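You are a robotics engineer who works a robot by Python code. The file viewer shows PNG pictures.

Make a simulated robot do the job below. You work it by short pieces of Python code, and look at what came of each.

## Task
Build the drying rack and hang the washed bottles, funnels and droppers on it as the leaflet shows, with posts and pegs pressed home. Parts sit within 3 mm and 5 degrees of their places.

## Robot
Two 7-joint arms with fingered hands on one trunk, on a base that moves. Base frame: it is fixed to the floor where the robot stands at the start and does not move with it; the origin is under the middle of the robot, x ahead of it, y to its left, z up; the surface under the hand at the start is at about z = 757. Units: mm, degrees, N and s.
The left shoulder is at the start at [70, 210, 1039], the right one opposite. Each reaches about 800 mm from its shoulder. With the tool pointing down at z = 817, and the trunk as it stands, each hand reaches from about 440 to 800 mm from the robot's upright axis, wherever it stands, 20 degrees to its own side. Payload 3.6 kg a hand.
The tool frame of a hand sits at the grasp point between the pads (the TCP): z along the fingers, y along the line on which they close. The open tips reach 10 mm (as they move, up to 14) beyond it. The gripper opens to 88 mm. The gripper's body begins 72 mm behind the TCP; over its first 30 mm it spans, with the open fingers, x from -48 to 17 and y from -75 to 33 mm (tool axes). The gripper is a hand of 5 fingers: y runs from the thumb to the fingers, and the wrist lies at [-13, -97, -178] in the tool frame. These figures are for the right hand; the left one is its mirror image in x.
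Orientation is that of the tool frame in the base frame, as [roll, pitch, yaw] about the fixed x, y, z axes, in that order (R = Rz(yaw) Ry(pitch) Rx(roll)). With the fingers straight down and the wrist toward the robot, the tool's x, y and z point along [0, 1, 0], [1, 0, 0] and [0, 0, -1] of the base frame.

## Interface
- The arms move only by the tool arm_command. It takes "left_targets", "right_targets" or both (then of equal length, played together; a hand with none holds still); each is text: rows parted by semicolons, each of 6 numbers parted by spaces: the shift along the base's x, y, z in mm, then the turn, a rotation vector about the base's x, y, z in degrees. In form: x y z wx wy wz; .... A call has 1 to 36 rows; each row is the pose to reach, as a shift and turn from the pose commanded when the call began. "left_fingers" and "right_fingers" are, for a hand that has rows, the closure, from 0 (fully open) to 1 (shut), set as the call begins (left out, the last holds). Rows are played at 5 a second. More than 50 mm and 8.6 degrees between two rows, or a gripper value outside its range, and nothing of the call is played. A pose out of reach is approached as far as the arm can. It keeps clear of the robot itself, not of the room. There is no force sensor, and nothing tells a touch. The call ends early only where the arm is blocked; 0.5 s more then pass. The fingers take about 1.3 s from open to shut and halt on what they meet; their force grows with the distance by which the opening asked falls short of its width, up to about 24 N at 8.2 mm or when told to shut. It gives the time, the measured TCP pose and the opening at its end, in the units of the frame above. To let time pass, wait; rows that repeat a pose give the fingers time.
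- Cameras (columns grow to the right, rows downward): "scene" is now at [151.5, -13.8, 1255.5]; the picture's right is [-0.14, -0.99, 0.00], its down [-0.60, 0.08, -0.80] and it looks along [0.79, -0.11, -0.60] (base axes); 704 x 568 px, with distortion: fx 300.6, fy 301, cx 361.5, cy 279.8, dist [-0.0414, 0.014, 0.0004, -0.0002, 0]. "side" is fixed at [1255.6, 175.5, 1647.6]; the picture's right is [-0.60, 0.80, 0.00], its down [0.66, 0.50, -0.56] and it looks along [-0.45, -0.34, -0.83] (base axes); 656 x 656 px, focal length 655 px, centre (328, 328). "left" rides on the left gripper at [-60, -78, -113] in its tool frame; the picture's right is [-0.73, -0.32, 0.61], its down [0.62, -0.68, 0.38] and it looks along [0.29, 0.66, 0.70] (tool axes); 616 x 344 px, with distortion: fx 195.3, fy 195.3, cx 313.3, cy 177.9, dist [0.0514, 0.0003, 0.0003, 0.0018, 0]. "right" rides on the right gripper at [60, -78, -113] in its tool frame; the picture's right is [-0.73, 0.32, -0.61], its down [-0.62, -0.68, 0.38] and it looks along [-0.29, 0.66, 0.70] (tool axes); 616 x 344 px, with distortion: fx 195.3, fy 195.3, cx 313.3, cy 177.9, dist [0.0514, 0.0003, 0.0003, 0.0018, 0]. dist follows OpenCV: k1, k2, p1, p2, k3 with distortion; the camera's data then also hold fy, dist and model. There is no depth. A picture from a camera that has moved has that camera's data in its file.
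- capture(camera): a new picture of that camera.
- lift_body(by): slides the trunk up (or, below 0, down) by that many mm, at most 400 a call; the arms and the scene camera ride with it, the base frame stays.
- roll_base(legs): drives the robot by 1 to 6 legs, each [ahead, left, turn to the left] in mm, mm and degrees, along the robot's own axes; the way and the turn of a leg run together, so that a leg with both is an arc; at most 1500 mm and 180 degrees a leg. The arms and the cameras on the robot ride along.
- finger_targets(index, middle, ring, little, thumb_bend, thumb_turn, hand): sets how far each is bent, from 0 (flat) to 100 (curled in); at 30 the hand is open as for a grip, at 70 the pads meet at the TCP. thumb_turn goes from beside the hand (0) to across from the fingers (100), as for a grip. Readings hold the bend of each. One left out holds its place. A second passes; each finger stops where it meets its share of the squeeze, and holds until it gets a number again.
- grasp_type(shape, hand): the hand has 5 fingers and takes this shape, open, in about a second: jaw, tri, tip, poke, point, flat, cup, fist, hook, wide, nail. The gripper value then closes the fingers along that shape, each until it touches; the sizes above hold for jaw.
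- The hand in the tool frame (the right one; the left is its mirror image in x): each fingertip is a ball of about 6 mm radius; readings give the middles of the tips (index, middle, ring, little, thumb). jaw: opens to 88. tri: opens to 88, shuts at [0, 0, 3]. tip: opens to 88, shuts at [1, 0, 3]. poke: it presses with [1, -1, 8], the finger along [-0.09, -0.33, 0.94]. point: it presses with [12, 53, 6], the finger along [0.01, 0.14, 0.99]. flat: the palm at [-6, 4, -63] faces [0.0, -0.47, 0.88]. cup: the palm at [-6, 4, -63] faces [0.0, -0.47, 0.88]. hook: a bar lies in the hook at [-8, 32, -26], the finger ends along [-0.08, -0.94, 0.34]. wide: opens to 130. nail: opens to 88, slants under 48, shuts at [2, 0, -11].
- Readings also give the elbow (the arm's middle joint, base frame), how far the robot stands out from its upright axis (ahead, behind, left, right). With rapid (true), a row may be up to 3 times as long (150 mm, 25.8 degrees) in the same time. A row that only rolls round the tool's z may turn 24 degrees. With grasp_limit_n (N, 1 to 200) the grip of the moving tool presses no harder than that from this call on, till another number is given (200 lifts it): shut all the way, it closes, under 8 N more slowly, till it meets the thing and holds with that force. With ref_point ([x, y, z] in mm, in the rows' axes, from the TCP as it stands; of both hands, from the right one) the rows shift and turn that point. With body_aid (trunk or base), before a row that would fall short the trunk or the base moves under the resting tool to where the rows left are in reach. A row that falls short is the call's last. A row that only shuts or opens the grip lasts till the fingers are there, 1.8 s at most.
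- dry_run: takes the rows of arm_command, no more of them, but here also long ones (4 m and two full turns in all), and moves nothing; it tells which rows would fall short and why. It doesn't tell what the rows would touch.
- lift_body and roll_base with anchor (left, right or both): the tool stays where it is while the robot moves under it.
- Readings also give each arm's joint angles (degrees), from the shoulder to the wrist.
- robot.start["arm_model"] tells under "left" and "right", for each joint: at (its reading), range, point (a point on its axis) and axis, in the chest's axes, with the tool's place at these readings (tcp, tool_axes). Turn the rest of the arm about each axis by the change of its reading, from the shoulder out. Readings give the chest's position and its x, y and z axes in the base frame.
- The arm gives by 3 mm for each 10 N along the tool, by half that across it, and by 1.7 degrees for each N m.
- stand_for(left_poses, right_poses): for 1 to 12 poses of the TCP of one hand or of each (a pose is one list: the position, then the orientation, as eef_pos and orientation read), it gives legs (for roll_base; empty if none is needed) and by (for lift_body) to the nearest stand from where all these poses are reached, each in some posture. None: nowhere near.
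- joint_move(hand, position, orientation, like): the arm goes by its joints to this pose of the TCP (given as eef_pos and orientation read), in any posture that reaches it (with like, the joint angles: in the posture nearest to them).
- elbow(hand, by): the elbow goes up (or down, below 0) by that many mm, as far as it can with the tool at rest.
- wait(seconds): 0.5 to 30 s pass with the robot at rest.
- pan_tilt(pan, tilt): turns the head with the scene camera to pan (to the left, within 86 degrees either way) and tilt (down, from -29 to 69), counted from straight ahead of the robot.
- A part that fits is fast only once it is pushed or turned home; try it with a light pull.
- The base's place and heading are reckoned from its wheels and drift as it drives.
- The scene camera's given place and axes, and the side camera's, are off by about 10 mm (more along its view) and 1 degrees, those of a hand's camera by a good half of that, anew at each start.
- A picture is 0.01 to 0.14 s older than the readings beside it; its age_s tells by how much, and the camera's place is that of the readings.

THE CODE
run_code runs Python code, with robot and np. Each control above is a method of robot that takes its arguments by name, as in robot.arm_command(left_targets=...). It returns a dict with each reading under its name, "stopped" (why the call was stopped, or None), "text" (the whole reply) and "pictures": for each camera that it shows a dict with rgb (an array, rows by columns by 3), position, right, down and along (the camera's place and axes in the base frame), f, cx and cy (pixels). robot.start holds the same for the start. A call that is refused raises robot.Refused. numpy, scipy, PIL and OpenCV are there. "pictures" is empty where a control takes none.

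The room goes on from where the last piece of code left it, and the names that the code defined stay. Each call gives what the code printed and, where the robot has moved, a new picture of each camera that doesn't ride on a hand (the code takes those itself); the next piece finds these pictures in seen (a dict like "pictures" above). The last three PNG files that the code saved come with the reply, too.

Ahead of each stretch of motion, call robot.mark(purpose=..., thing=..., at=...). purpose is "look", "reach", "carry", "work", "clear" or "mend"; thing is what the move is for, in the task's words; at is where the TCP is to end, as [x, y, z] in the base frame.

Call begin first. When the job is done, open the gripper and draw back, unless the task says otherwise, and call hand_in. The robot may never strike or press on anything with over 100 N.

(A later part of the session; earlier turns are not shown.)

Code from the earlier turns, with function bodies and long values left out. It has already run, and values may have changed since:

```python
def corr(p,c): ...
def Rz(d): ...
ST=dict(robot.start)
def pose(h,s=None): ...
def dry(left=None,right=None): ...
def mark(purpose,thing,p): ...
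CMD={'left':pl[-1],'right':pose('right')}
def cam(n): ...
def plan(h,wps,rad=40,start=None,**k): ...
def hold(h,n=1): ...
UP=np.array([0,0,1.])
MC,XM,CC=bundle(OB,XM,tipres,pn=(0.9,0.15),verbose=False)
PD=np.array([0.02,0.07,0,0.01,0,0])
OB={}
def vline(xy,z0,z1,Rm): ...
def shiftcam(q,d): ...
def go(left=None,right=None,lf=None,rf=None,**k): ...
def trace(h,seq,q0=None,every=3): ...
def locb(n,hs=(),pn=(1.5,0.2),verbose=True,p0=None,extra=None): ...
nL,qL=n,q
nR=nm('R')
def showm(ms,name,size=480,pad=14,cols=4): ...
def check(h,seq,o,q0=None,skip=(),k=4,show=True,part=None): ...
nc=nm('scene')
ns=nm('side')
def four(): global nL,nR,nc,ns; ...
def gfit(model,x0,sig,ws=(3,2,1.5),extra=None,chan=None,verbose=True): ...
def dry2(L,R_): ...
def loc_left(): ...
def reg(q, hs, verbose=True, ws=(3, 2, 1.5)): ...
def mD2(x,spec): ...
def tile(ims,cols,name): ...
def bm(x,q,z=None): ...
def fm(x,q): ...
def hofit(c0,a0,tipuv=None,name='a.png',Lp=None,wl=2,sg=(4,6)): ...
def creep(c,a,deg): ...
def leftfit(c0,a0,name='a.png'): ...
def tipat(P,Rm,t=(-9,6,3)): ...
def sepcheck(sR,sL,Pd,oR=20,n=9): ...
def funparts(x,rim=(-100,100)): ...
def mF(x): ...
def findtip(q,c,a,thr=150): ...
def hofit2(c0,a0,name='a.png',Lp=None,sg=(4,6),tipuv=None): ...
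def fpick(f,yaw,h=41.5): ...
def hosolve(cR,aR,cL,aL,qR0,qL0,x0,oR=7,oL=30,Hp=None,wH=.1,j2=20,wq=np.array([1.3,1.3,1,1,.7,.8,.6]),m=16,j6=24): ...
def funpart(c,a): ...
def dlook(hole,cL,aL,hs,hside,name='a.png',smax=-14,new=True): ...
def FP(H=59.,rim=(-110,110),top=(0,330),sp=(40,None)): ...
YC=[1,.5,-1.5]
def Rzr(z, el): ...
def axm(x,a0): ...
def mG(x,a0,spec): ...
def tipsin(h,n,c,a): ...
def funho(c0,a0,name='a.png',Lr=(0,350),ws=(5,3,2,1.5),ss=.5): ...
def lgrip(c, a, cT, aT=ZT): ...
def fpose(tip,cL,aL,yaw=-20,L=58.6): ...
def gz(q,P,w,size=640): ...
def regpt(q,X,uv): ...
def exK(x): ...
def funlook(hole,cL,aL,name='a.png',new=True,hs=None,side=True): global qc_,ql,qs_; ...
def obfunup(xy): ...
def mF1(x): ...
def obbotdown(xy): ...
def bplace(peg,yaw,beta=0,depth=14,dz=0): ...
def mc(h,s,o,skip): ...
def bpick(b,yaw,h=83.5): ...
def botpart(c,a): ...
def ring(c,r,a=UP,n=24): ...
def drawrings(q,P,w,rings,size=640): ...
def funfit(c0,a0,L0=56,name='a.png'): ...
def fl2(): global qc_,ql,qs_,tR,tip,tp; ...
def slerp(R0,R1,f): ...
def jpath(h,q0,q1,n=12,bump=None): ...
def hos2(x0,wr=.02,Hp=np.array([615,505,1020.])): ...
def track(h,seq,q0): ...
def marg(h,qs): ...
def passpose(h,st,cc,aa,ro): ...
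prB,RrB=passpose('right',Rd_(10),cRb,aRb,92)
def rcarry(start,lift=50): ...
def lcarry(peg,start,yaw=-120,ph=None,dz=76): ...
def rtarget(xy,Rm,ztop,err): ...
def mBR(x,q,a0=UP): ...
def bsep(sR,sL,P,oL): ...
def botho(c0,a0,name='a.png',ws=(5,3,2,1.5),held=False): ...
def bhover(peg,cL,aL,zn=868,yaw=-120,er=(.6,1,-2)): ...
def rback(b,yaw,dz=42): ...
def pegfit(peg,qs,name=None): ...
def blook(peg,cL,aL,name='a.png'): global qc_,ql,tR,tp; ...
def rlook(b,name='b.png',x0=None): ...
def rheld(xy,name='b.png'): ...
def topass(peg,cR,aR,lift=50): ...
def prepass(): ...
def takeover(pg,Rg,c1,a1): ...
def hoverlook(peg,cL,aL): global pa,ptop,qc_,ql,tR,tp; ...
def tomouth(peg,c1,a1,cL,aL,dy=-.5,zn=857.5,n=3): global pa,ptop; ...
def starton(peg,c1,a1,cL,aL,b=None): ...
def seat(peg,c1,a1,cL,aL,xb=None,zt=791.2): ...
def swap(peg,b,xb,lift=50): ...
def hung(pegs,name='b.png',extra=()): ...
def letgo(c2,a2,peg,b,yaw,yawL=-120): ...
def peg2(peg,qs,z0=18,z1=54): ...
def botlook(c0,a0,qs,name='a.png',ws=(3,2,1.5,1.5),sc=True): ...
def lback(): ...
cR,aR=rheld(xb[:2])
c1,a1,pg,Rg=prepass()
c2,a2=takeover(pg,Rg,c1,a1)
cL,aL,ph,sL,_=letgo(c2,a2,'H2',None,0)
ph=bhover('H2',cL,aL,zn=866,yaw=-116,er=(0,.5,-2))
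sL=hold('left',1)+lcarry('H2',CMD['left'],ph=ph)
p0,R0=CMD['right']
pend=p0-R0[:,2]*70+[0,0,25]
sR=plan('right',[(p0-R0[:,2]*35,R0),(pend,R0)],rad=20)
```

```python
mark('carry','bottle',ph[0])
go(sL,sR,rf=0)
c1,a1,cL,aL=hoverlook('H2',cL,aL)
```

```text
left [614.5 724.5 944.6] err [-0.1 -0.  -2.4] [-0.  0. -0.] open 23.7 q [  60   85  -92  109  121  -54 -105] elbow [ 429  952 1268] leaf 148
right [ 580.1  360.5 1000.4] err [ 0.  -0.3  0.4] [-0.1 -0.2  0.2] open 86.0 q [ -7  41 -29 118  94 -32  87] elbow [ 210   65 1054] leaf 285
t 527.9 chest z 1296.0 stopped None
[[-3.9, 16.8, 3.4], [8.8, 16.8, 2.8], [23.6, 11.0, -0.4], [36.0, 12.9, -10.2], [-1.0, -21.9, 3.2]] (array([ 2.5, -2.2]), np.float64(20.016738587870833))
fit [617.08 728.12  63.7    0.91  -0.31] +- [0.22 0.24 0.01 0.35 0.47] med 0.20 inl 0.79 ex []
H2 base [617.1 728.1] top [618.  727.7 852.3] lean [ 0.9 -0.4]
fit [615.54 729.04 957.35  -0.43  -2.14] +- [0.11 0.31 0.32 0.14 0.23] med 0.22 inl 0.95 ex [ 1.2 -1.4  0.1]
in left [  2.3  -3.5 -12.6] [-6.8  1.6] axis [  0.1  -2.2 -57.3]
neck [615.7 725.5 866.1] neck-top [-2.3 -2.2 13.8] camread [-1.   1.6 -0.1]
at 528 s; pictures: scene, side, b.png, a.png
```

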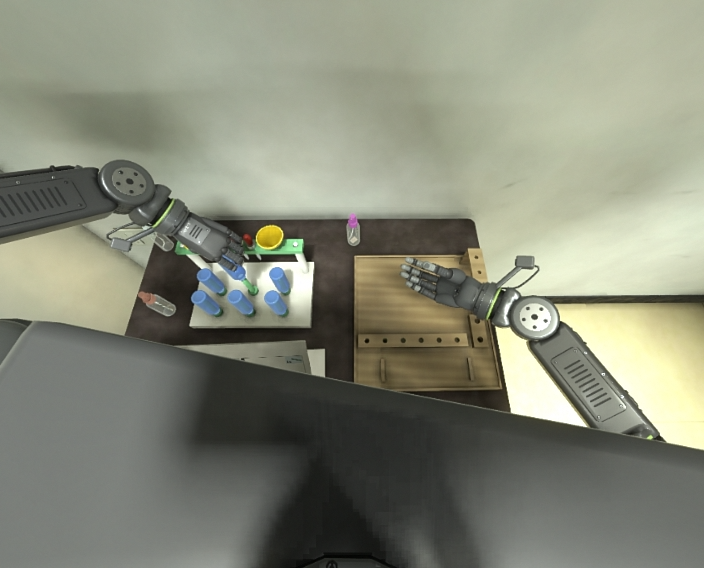

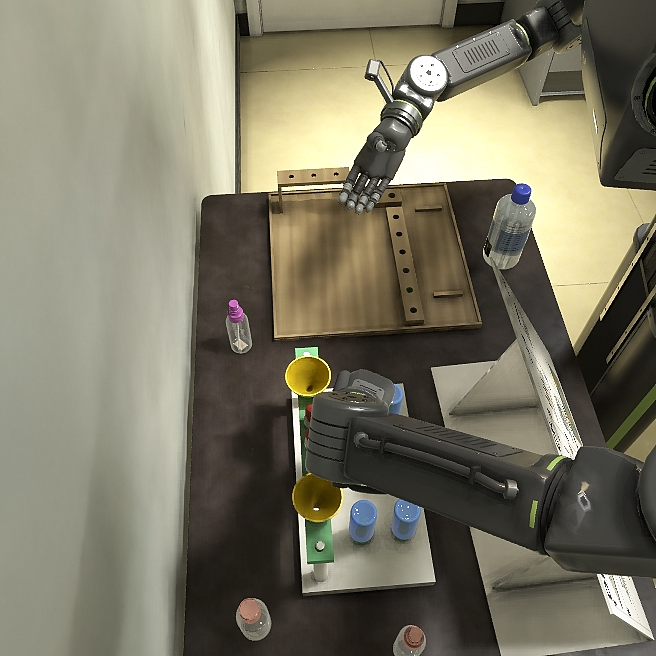

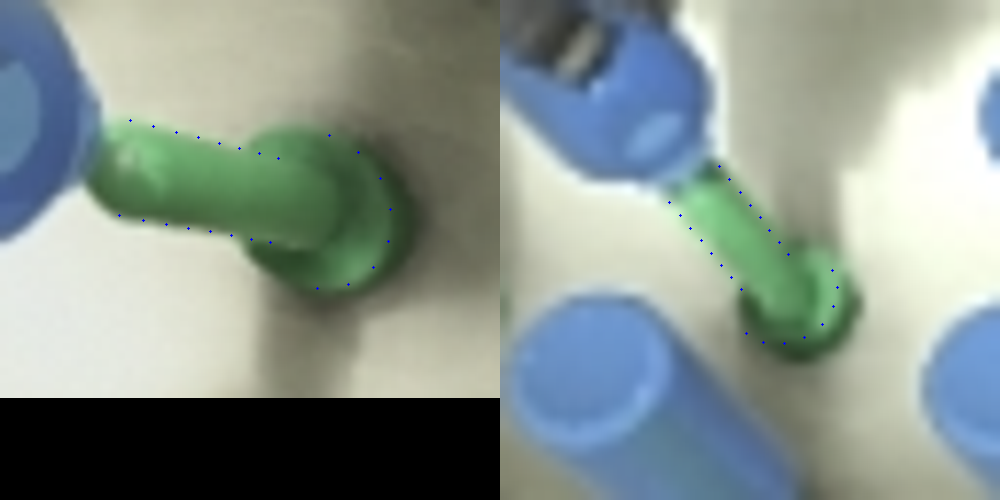

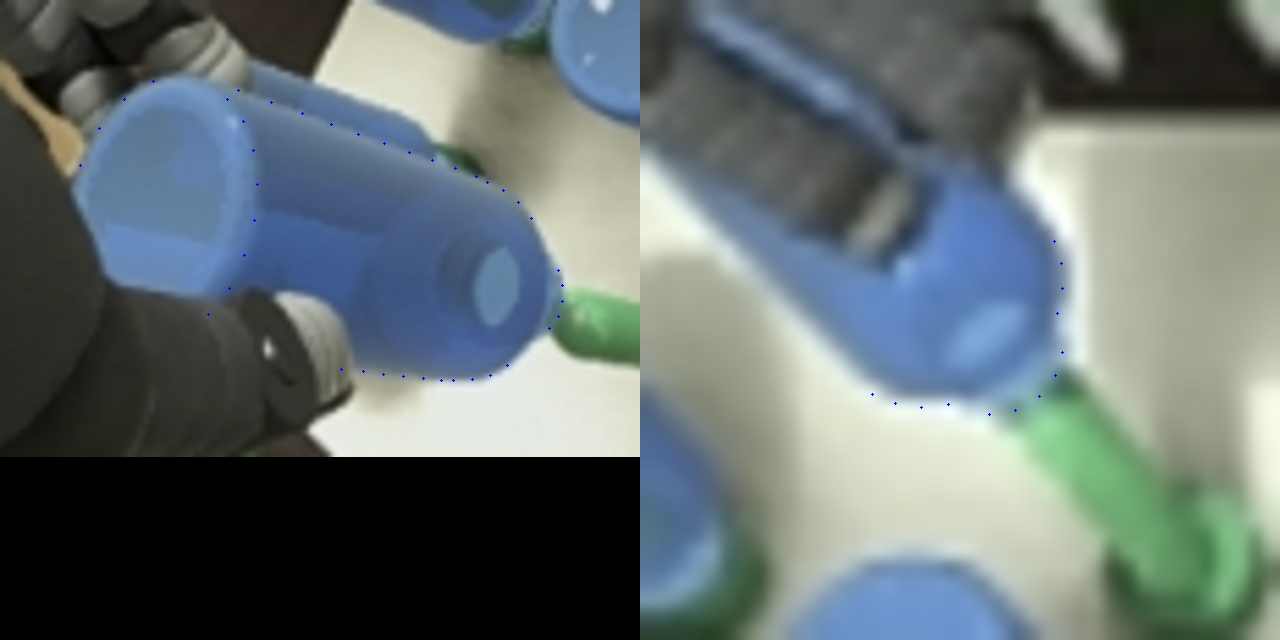

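```python
c1,a1,cL,aL=tomouth('H2',c1,a1,cL,aL,dy=-.4)
for o in (24,46): check('left',vline(CMD['left'][0],CMD['left'][0][2],CMD['left'][0][2]-70,CMD['left'][1]),o,k=5,skip=('H2',))
```

```text
[ 2.  -0.5 -8.7]
left [616.3 725.1 936. ] err [-0.3  1.  -2.3] [ 0.1 -0.  -0. ] open 22.8 q [  60   83  -92  108  117  -54 -102] elbow [ 433  949 1262] leaf 148
t 529.0 chest z 1296.0 stopped None
fit [619.39 727.66 948.42   0.45   0.95] +- [0.11 0.29 0.32 0.13 0.23] med 0.13 inl 0.95 ex [ 1.9 -1.7 -0. ]
in left [  3.4  -2.9 -12.1] [-7.6  1. ] axis [ -0.4   1.1 -57.3]
neck [618.8 729.3 857.1] neck-top [0.8 1.6 4.8] camread [ 0.2  1.2 -0.1]
fit [617.84 728.07  63.7    0.06  -0.01] +- [0.22 0.23 0.01 0.39 0.51] med 0.26 inl 0.75 ex []
H2 base [617.8 728.1] top [617.9 728.1 852.3] lean [ 0.1 -0. ]
top-neck [-0.9 -1.3 -4.8]
left n 8 fails [] step 2 rail:12 F1:14 bH1:14 D2:17 bG2:17 | q [  54   76  -95   99  119  -47 -109] J6 -54.0 -47.0 elbow [ 458.  935. 1233.]
left n 8 fails [] step 2 bH1:8 F1:14 D2:17 rail:17 bG2:20 | q [  54   76  -95   99  119  -47 -109] J6 -54.0 -47.0 elbow [ 458.  935. 1233.]
at 529 s; pictures: scene, side, a.png
```

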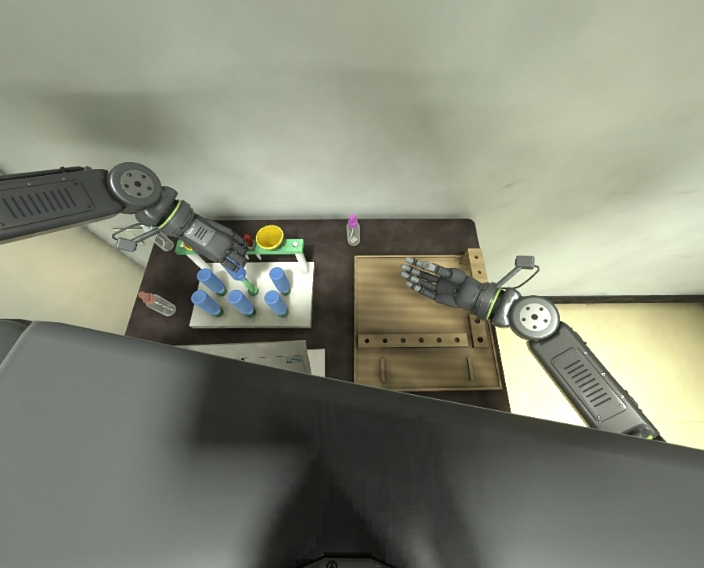

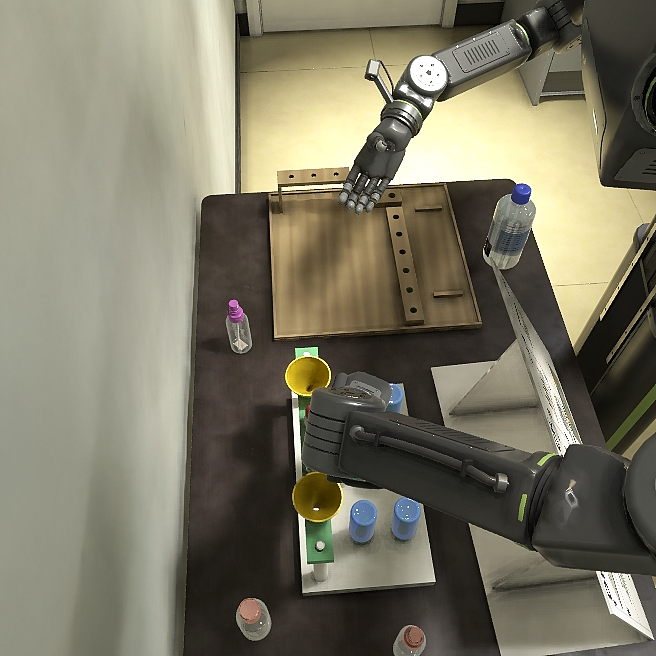

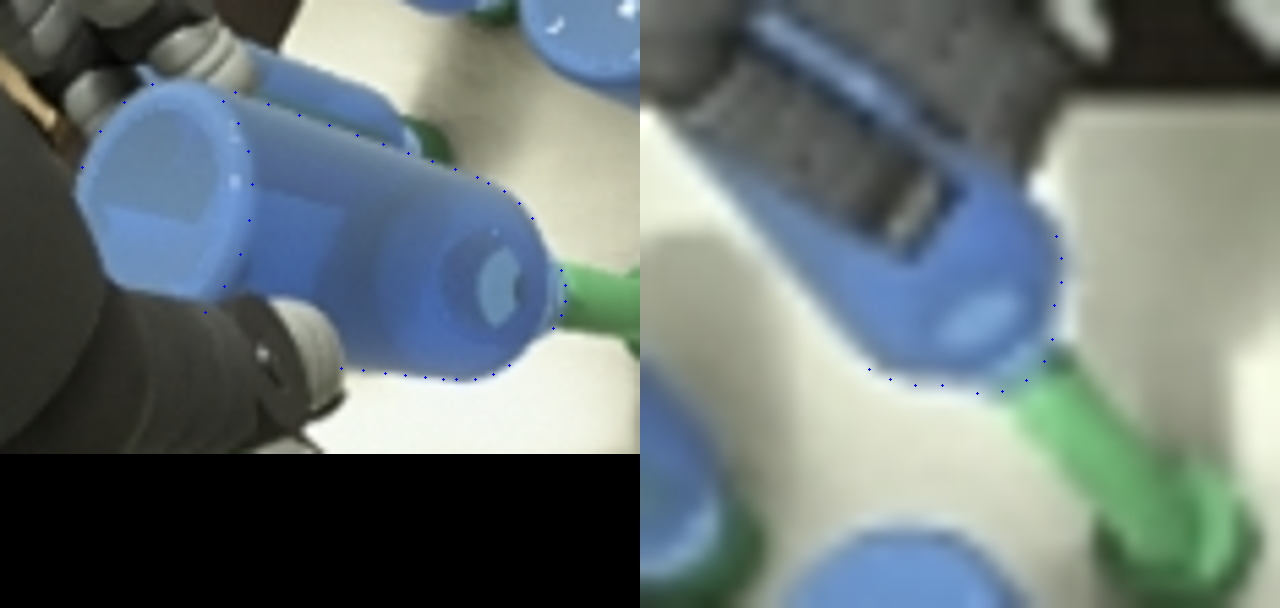

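```python
c1,a1,cL,aL,_=starton('H2',c1+[0,-.2,0],a1,cL,aL,None)
```

```text
left [616.9 724.5 912.9] err [ 1.5  1.5 -3.4] [ 0.1 -0.  -0. ] open 24.6 q [  58   81  -93  106  117  -52 -104] elbow [ 440  946 1255] leaf 136
t 530.3 chest z 1296.0 stopped None
fit [617.6  725.87 926.16  -0.11   0.31] +- [0.11 0.31 0.33 0.13 0.24] med 0.14 inl 0.93 ex [ 2.  -1.9 -0.1]
in left [  3.2  -2.9 -12.6] [-7.7  0.6] axis [ -0.1   1.4 -57.3]
neck [617.4 728.1 834.9] neck-top [ -0.5   0.1 -17.4] camread [-1.9 -0.1  0.3]
at 530 s; pictures: scene, side, a.png
```

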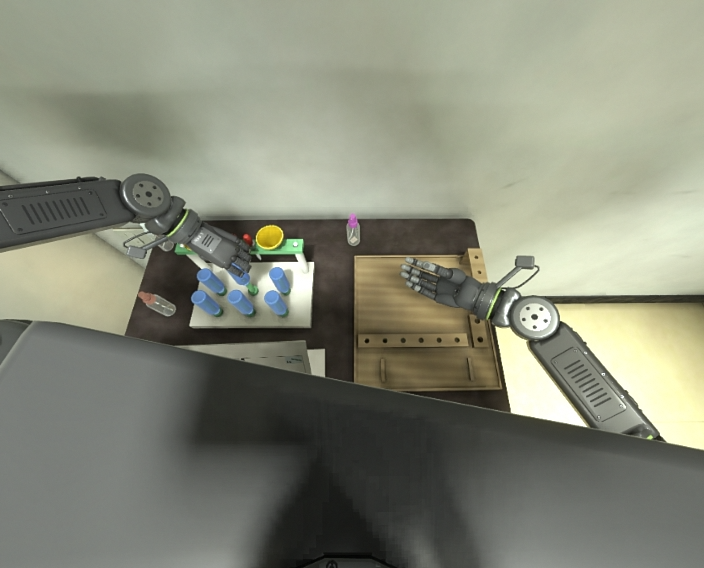

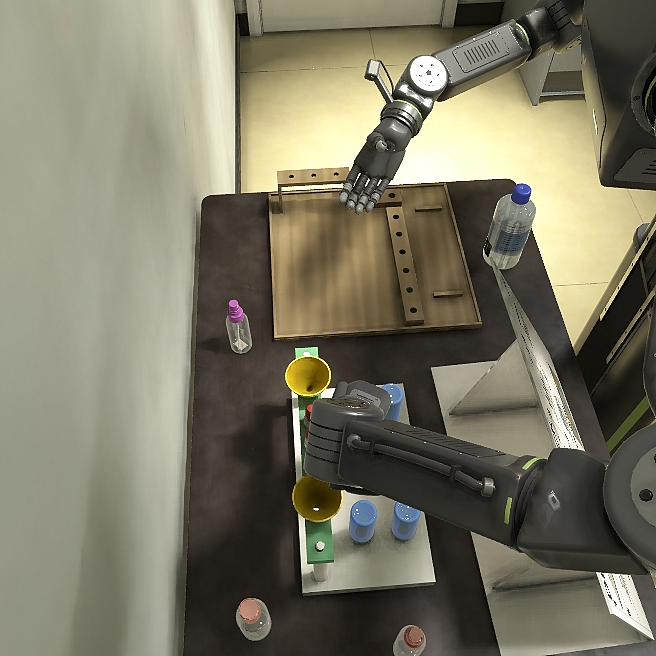

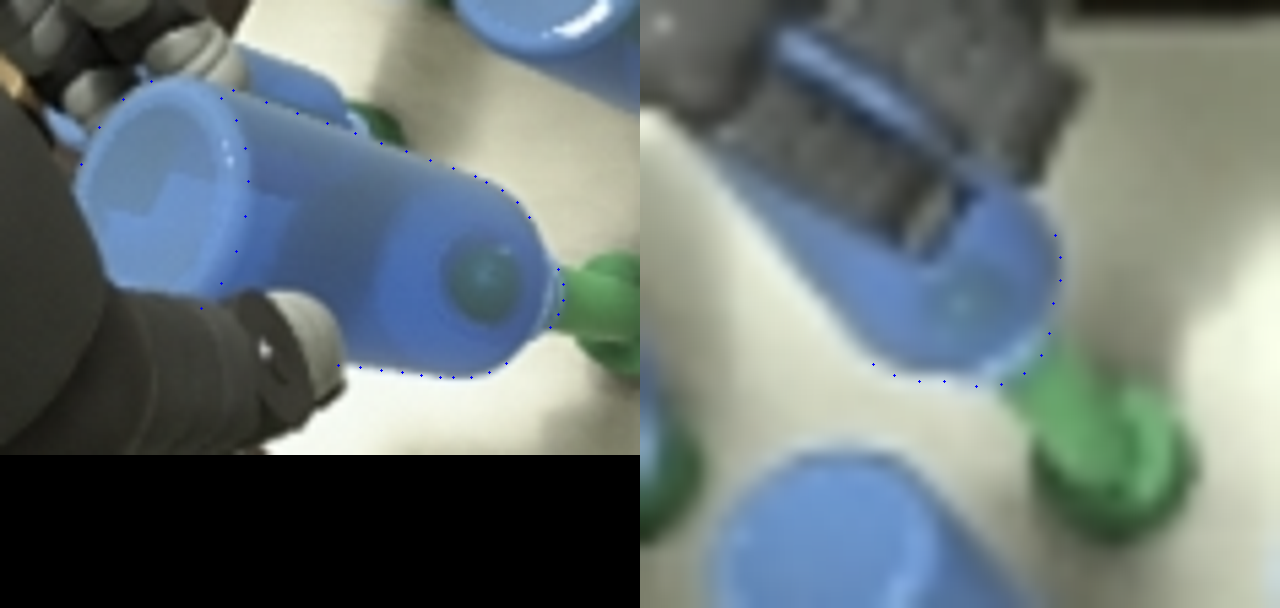

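```python
c1,a1,cL,aL=seat('H2',c1+[.5,0,0],a1,cL,aL,None,zt=789.3)
check('left',[pose('left')],46,k=5,skip=('H2',))
```

```text
[ -0.   -0.1 -45.6]
left n 5 fails [] step 2 rail:14 bH1:14 F1:15 | q [  54   76  -95  100  119  -47 -109] J6 -51.0 -47.0 elbow [ 456.  936. 1234.]
left [615.8 724.1 868. ] err [ 0.5  1.2 -2.7] [ 0.1 -0.  -0. ] open 24.6 q [  53   76  -94  100  119  -47 -109] elbow [ 454  935 1232] leaf 116
t 531.7 chest z 1296.0 stopped None
fit [616.96 725.86 880.7   -0.1    0.35] +- [0.11 0.32 0.35 0.14 0.24] med 0.22 inl 0.86 ex [ 2.  -1.3 -0. ]
in left [  3.4  -2.2 -11.8] [-7.7  0.3] axis [ -0.1   1.8 -57.3]
neck [616.9 728.7 789.4] neck-top [ -1.    0.7 -62.9] camread [-1.4  1.   0.5]
left n 1 fails [] step 1 bH1:8 D2:17 F1:18 bG2:19 rail:20 | q [  53   76  -94   99  119  -47 -109] J6 -47.0 -47.0 elbow [ 457.  935. 1232.]
at 532 s; pictures: scene, side, a.png
```

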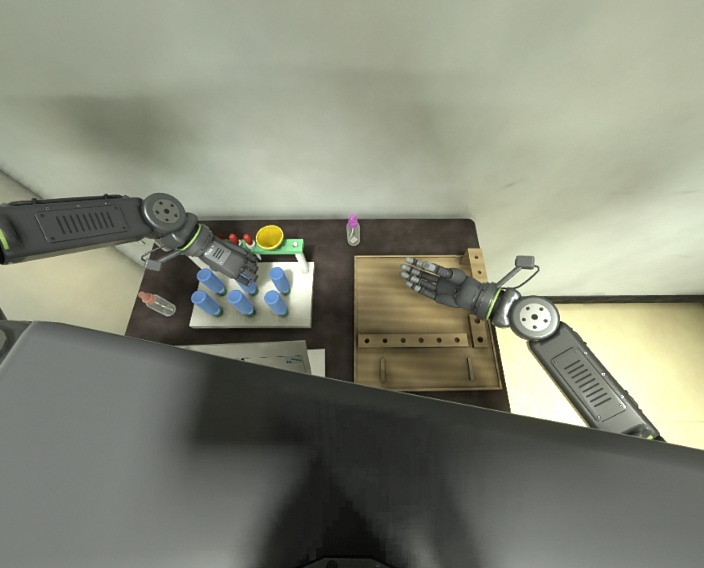

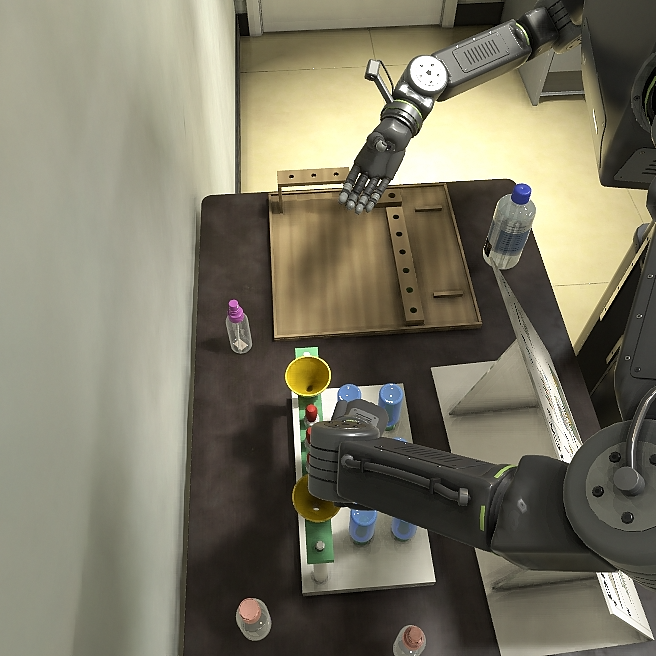

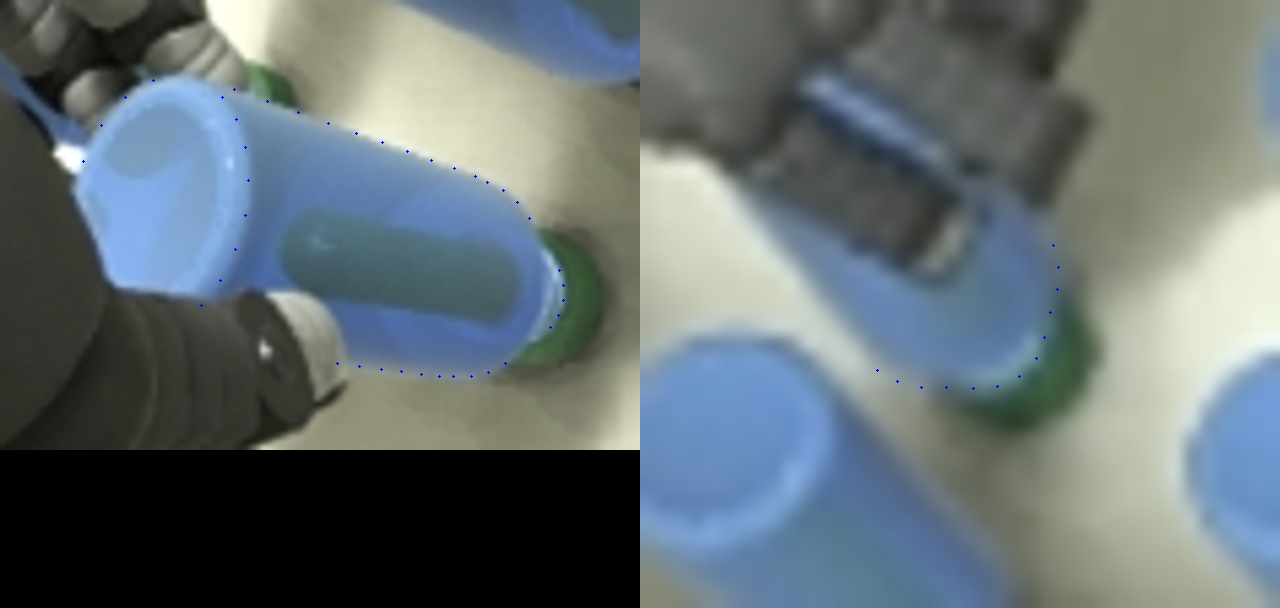

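```python
p0,R0=CMD['left']
pend=np.array([600,930,1050.]);Rend=Rz(20)@R0
mark('clear','bottle',pend)
go(hold('left',1),lf=1-46/88)
four();tile([gz(q,XM['H2']+[0,0,55],70,640) for q in (cam(nL),cam(nc))],2,'a.png')
OB['bH2']=obbotdown(XM['H2'][:2])
s1=plan('left',[(p0+[-2,0,135],R0),(pend,Rend)],rad=35)
check('left',s1,46,k=7);trace('left',s1);dry(left=s1)
```

```text
left [614.8 724.4 868.4] err [-0.5  1.5 -2.3] [ 0.1 -0.  -0. ] open 45.7 q [  53   76  -94  100  118  -47 -109] elbow [ 455  934 1235] leaf 115
t 533.0 chest z 1296.0 stopped None
left n 11 fails [] step 5 bH2:3 bH1:13 F1:15 rail:18 bG2:21 H2:22 D1:23 | q [  67  106  -86   92  133  -75 -114] J6 -75.0 -48.0 elbow [ 326.  972. 1321.]
[615. 723. 879.] True [  54.   77.  -93.  101.  118.  -48. -108.] [ 453.  938. 1237.] 121
[614. 723. 977.] True [ 63.  86. -88. 113. 117. -59. -97.] [ 421.  956. 1275.] 166
[ 607.  826. 1028.] True [  66.  101.  -86.  107.  127.  -67. -105.] [ 354.  971. 1310.] 189
[ 601.  922. 1048.] True [  67.  106.  -86.   94.  133.  -75. -113.] [ 327.  972. 1321.] 199
[ 600.  930. 1050.] True [  67.  106.  -86.   92.  133.  -75. -114.] [ 326.  972. 1321.] 201
DRY: every row is in reach
at 533 s; pictures: scene, side, a.png
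```

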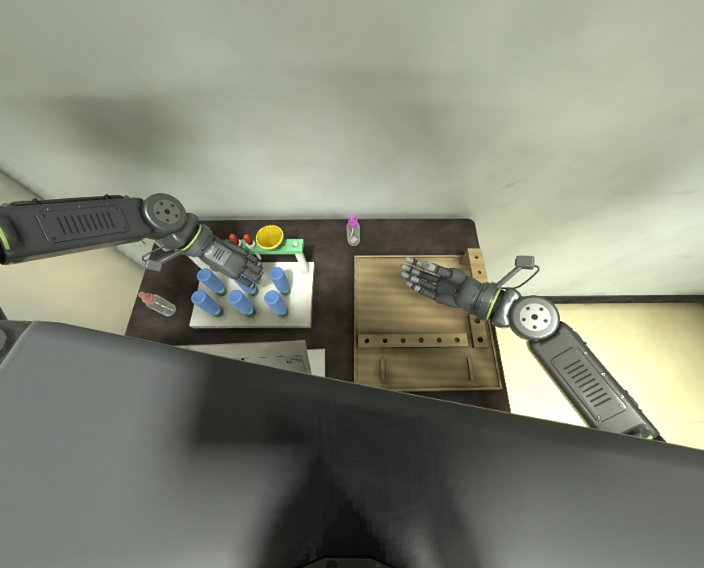

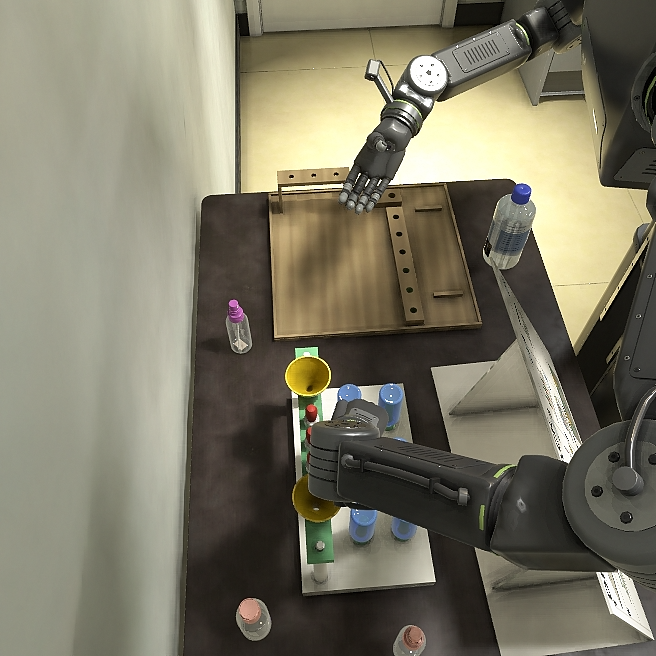

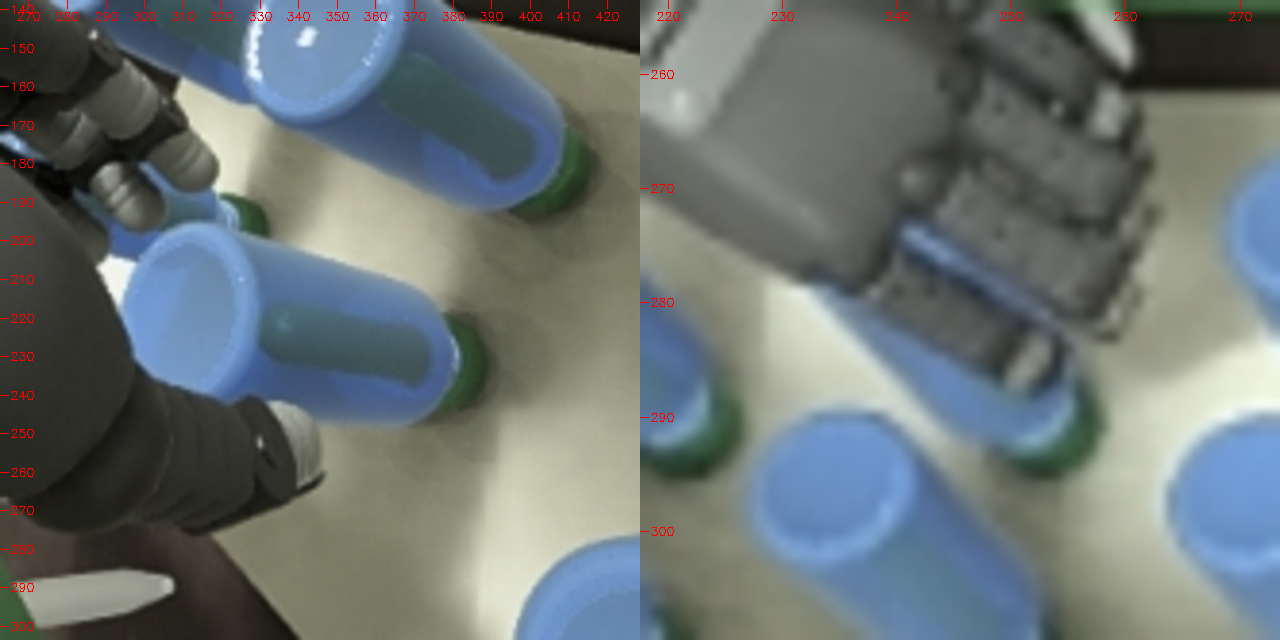

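```python
pu=p0+[-1,3,115];pend=np.array([600,935,1040.]);Rend=Rz(25)@R0
s1=plan('left',[(p0+[0,1.5,10],R0),(pu,R0)],rad=5);q=check('left',s1,46,k=4)
s2=plan('left',[(pu+[-6,30,28],R0),(pend,Rend)],start=(pu,R0),rad=30);check('left',s2,88,q0=q,k=4)
mark('clear','bottle',pend)
go(s1);go(s2,lf=0)
four()
hung(['G1','G2','G3','H1','H2','H3'])
tile([cam(nL)['rgb'],cam(nR)['rgb']],2,'a.png')
```

```text
left n 6 fails [] step 4 bH2:4 bH1:13 F1:15 rail:18 | q [ 63  87 -87 113 118 -60 -97] J6 -60.0 -48.0 elbow [ 418.  958. 1278.]
left n 9 fails [] step 5 F2:44 D3:46 F1:57 D2:61 | q [  66  107  -88   92  135  -71 -112] J6 -71.0 -61.0 elbow [ 323.  972. 1322.]
left [614.9 725.5 982.9] err [ 0.7 -0.4 -2.8] [ 0.2 -0.1 -0. ] open 46.0 q [ 61  88 -85 114 117 -60 -98] elbow [ 417  955 1278] leaf 169
t 534.7 chest z 1296.0 stopped None
left [ 598.5  935.5 1037.8] err [-1.5  0.5 -2.2] [-0.2 -0.1 -0.2] open 84.0 q [  64  108  -87   92  136  -71 -113] elbow [ 325  969 1323] leaf 192
t 536.8 chest z 1293.0 stopped None
G1 neck-peg [1.9 0.9] L 87.9 lean [-0.1  1.3]
G2 neck-peg [1.6 0.5] L 86.1 lean [2.  1.4]
G3 neck-peg [3.2 1.6] L 85.6 lean [ 0.8 -0. ]
H1 neck-peg [ 1.2 -0.5] L 86.3 lean [ 1.4 -0.1]
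H2 neck-peg [0.5 0.8] L 85.9 lean [0.4 1.3]
H3 neck-peg [1.8 0.1] L 86.1 lean [-0.4  0.4]
at 537 s; pictures: scene, side, b.png, a.png
```

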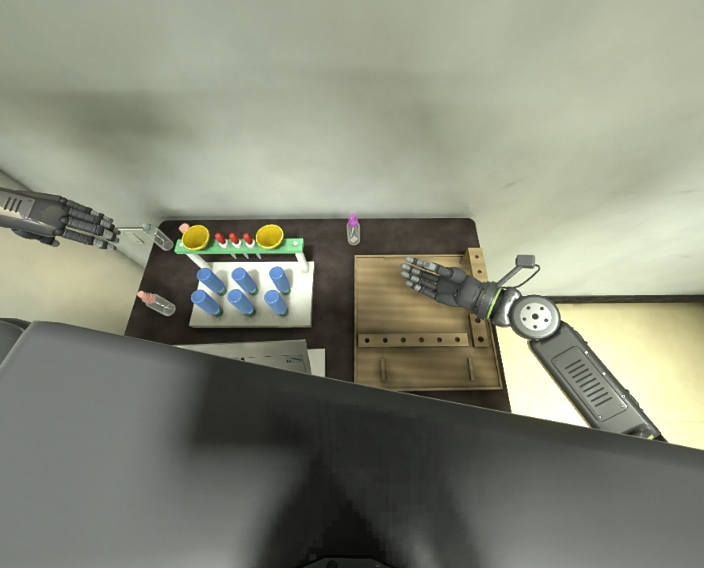

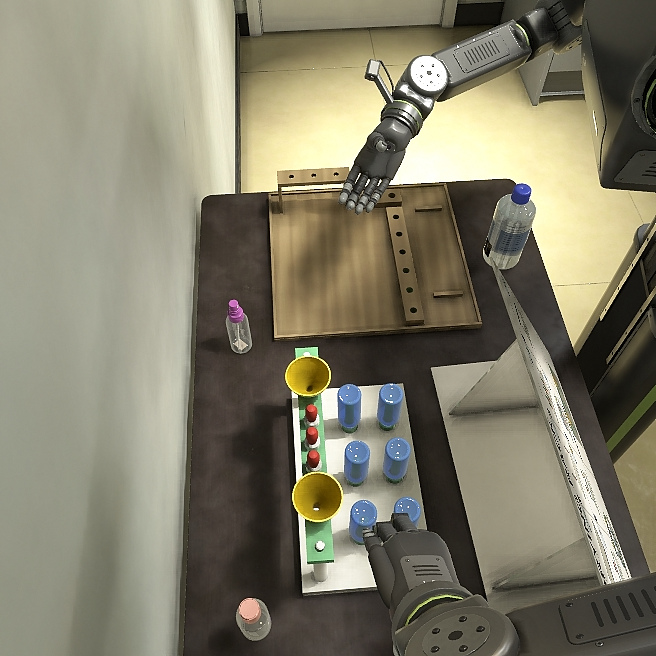

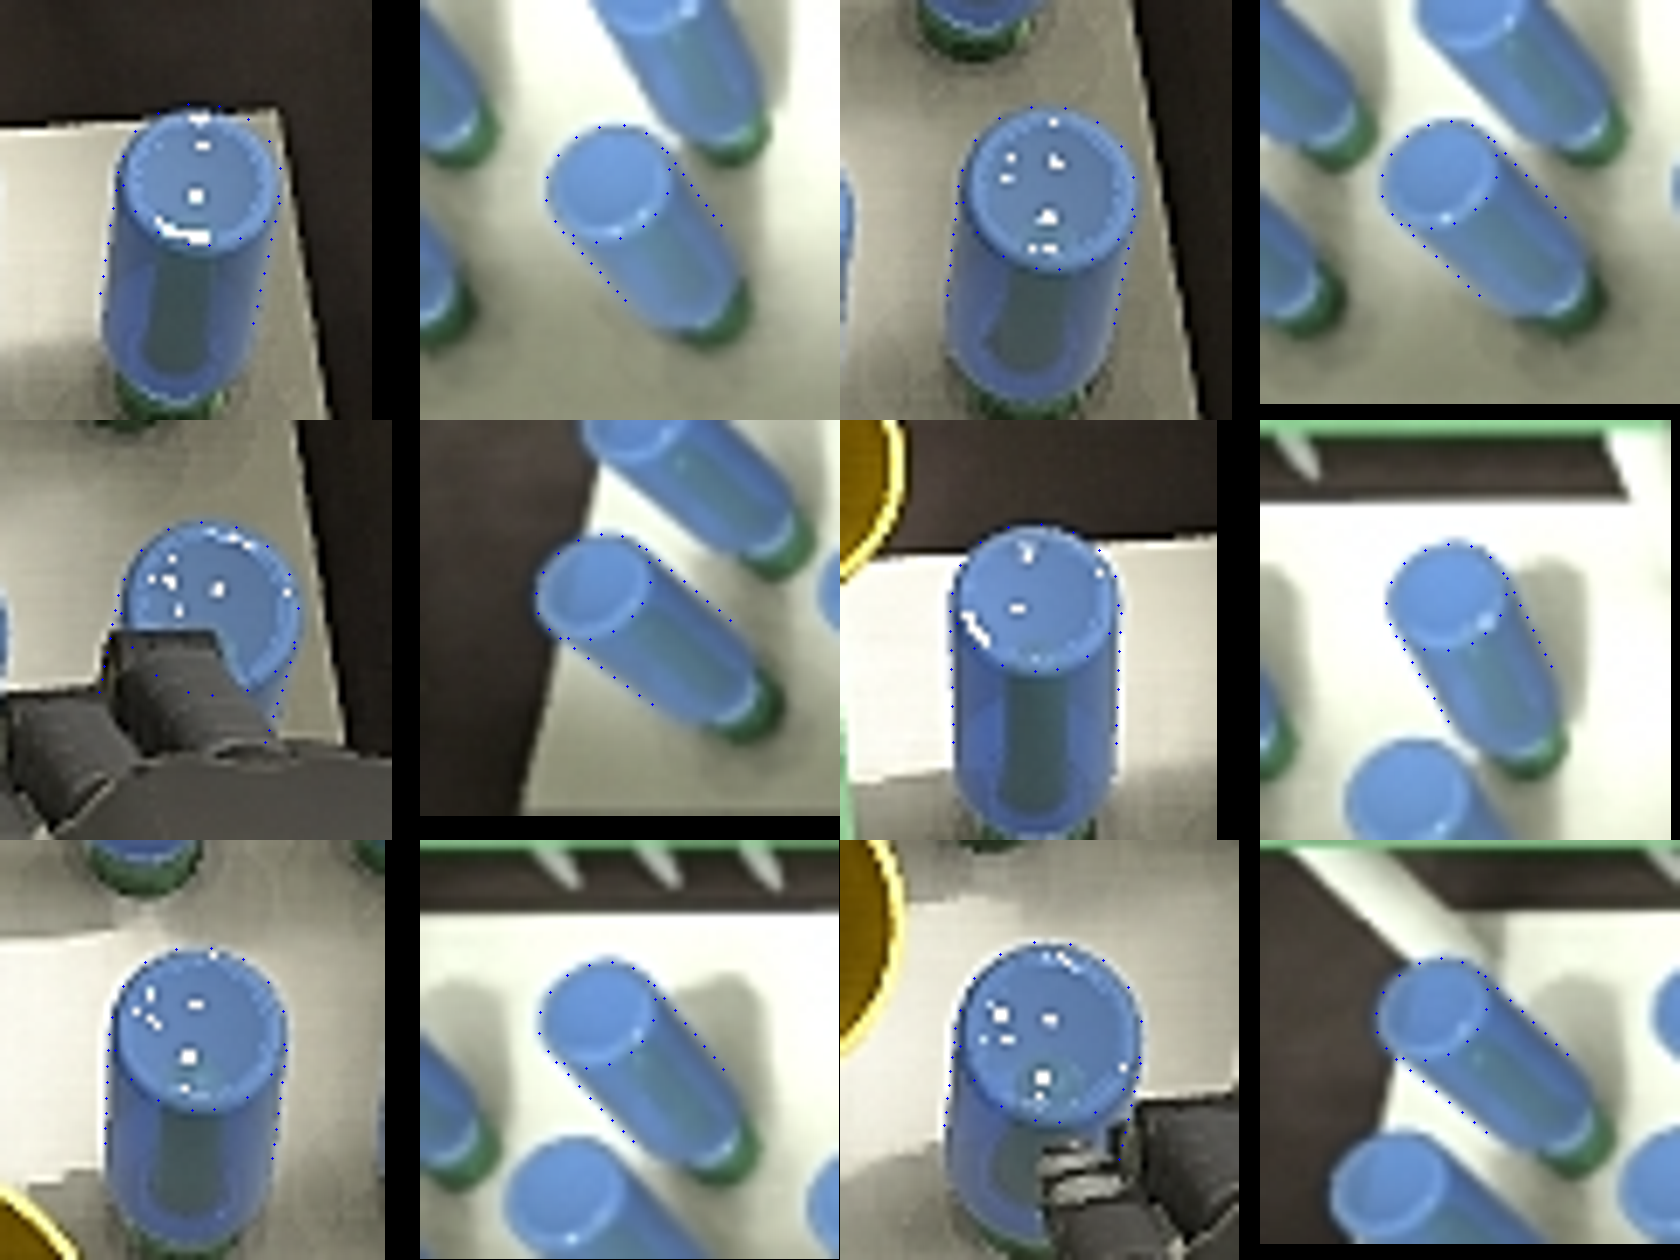

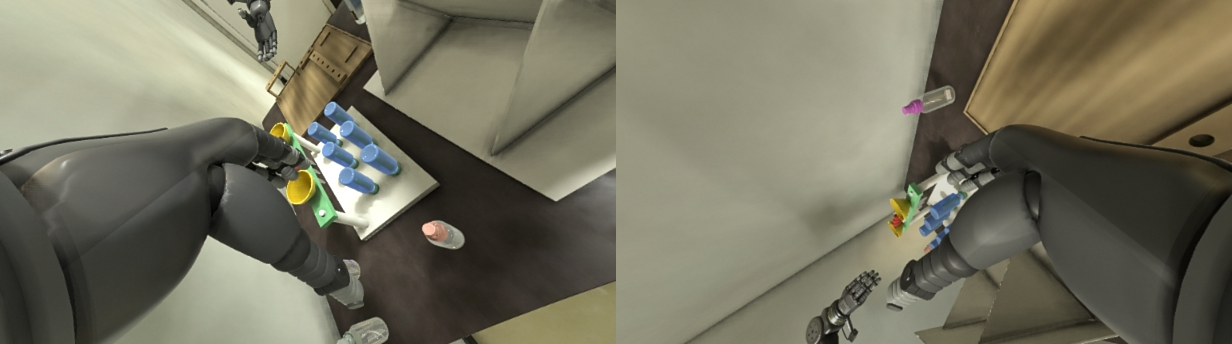

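```python
ql=locb(nL,[]);qs_=shiftcam(corr(cam(ns),PD),[-.6,0]);qc_=shiftcam(cam(nc),[.4,0]);ms=[]
for f in ('F1','F2'):
    qs=[qs_,qc_]+([ql] if f=='F2' else [])
    def m(x):
        a=axm(x,-UP);return [(q,x[:3],a,[('c',0.3,28.9,0,350,30)]) for q in qs]
    x=gfit(m,np.r_[XM[f][:2],941,0,0],[2,2,2,3,3],ws=(2.5,2,1.5,1.5),chan=YC,verbose=False);a=axm(x,-UP);ms+=m(x)
    d=x[:3]-XM[f];print(f,'rim-hole',d,'lean by offset',np.degrees(d[:2]/d[2]),'lean by rim plane',-a[:2]*57.3)
showm(ms,'a.png',380,cols=5)
print({k:XM[k] for k in XM if k[0] in 'DP'})
P=np.array([640,727,870.])
tile([gz(corr(cam(ns),PD),P,175,900),gz(cam(nc),P,175,900)],2,'b.png')
tile([gz(ql,P,175,900),gz(cam(nR),P+[20,-40,20],130,900)],2,'c.png')
```

```text
L700 loc [ 0.39  0.53  0.82 -0.03 -0.06 -0.07] edges [40 36  9  0] holes [] res 0.05
F1 rim-hole [ 0.5  1.2 32.5] lean by offset [0.9 2.2] lean by rim plane [-2.3  1.3]
F2 rim-hole [-0.7  1.2 32.7] lean by offset [-1.2  2.1] lean by rim plane [-6.2  1.6]
{'P1': array([674.5, 602.2, 780.4]), 'P2': array([672.6, 852.1, 780.3]), 'D1': array([673.9, 697. , 907.5]), 'D2': array([673.6, 727. , 907.5]), 'D3': array([673.3, 757. , 907.5])}
at 537 s; pictures: a.png, b.png, c.png
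```

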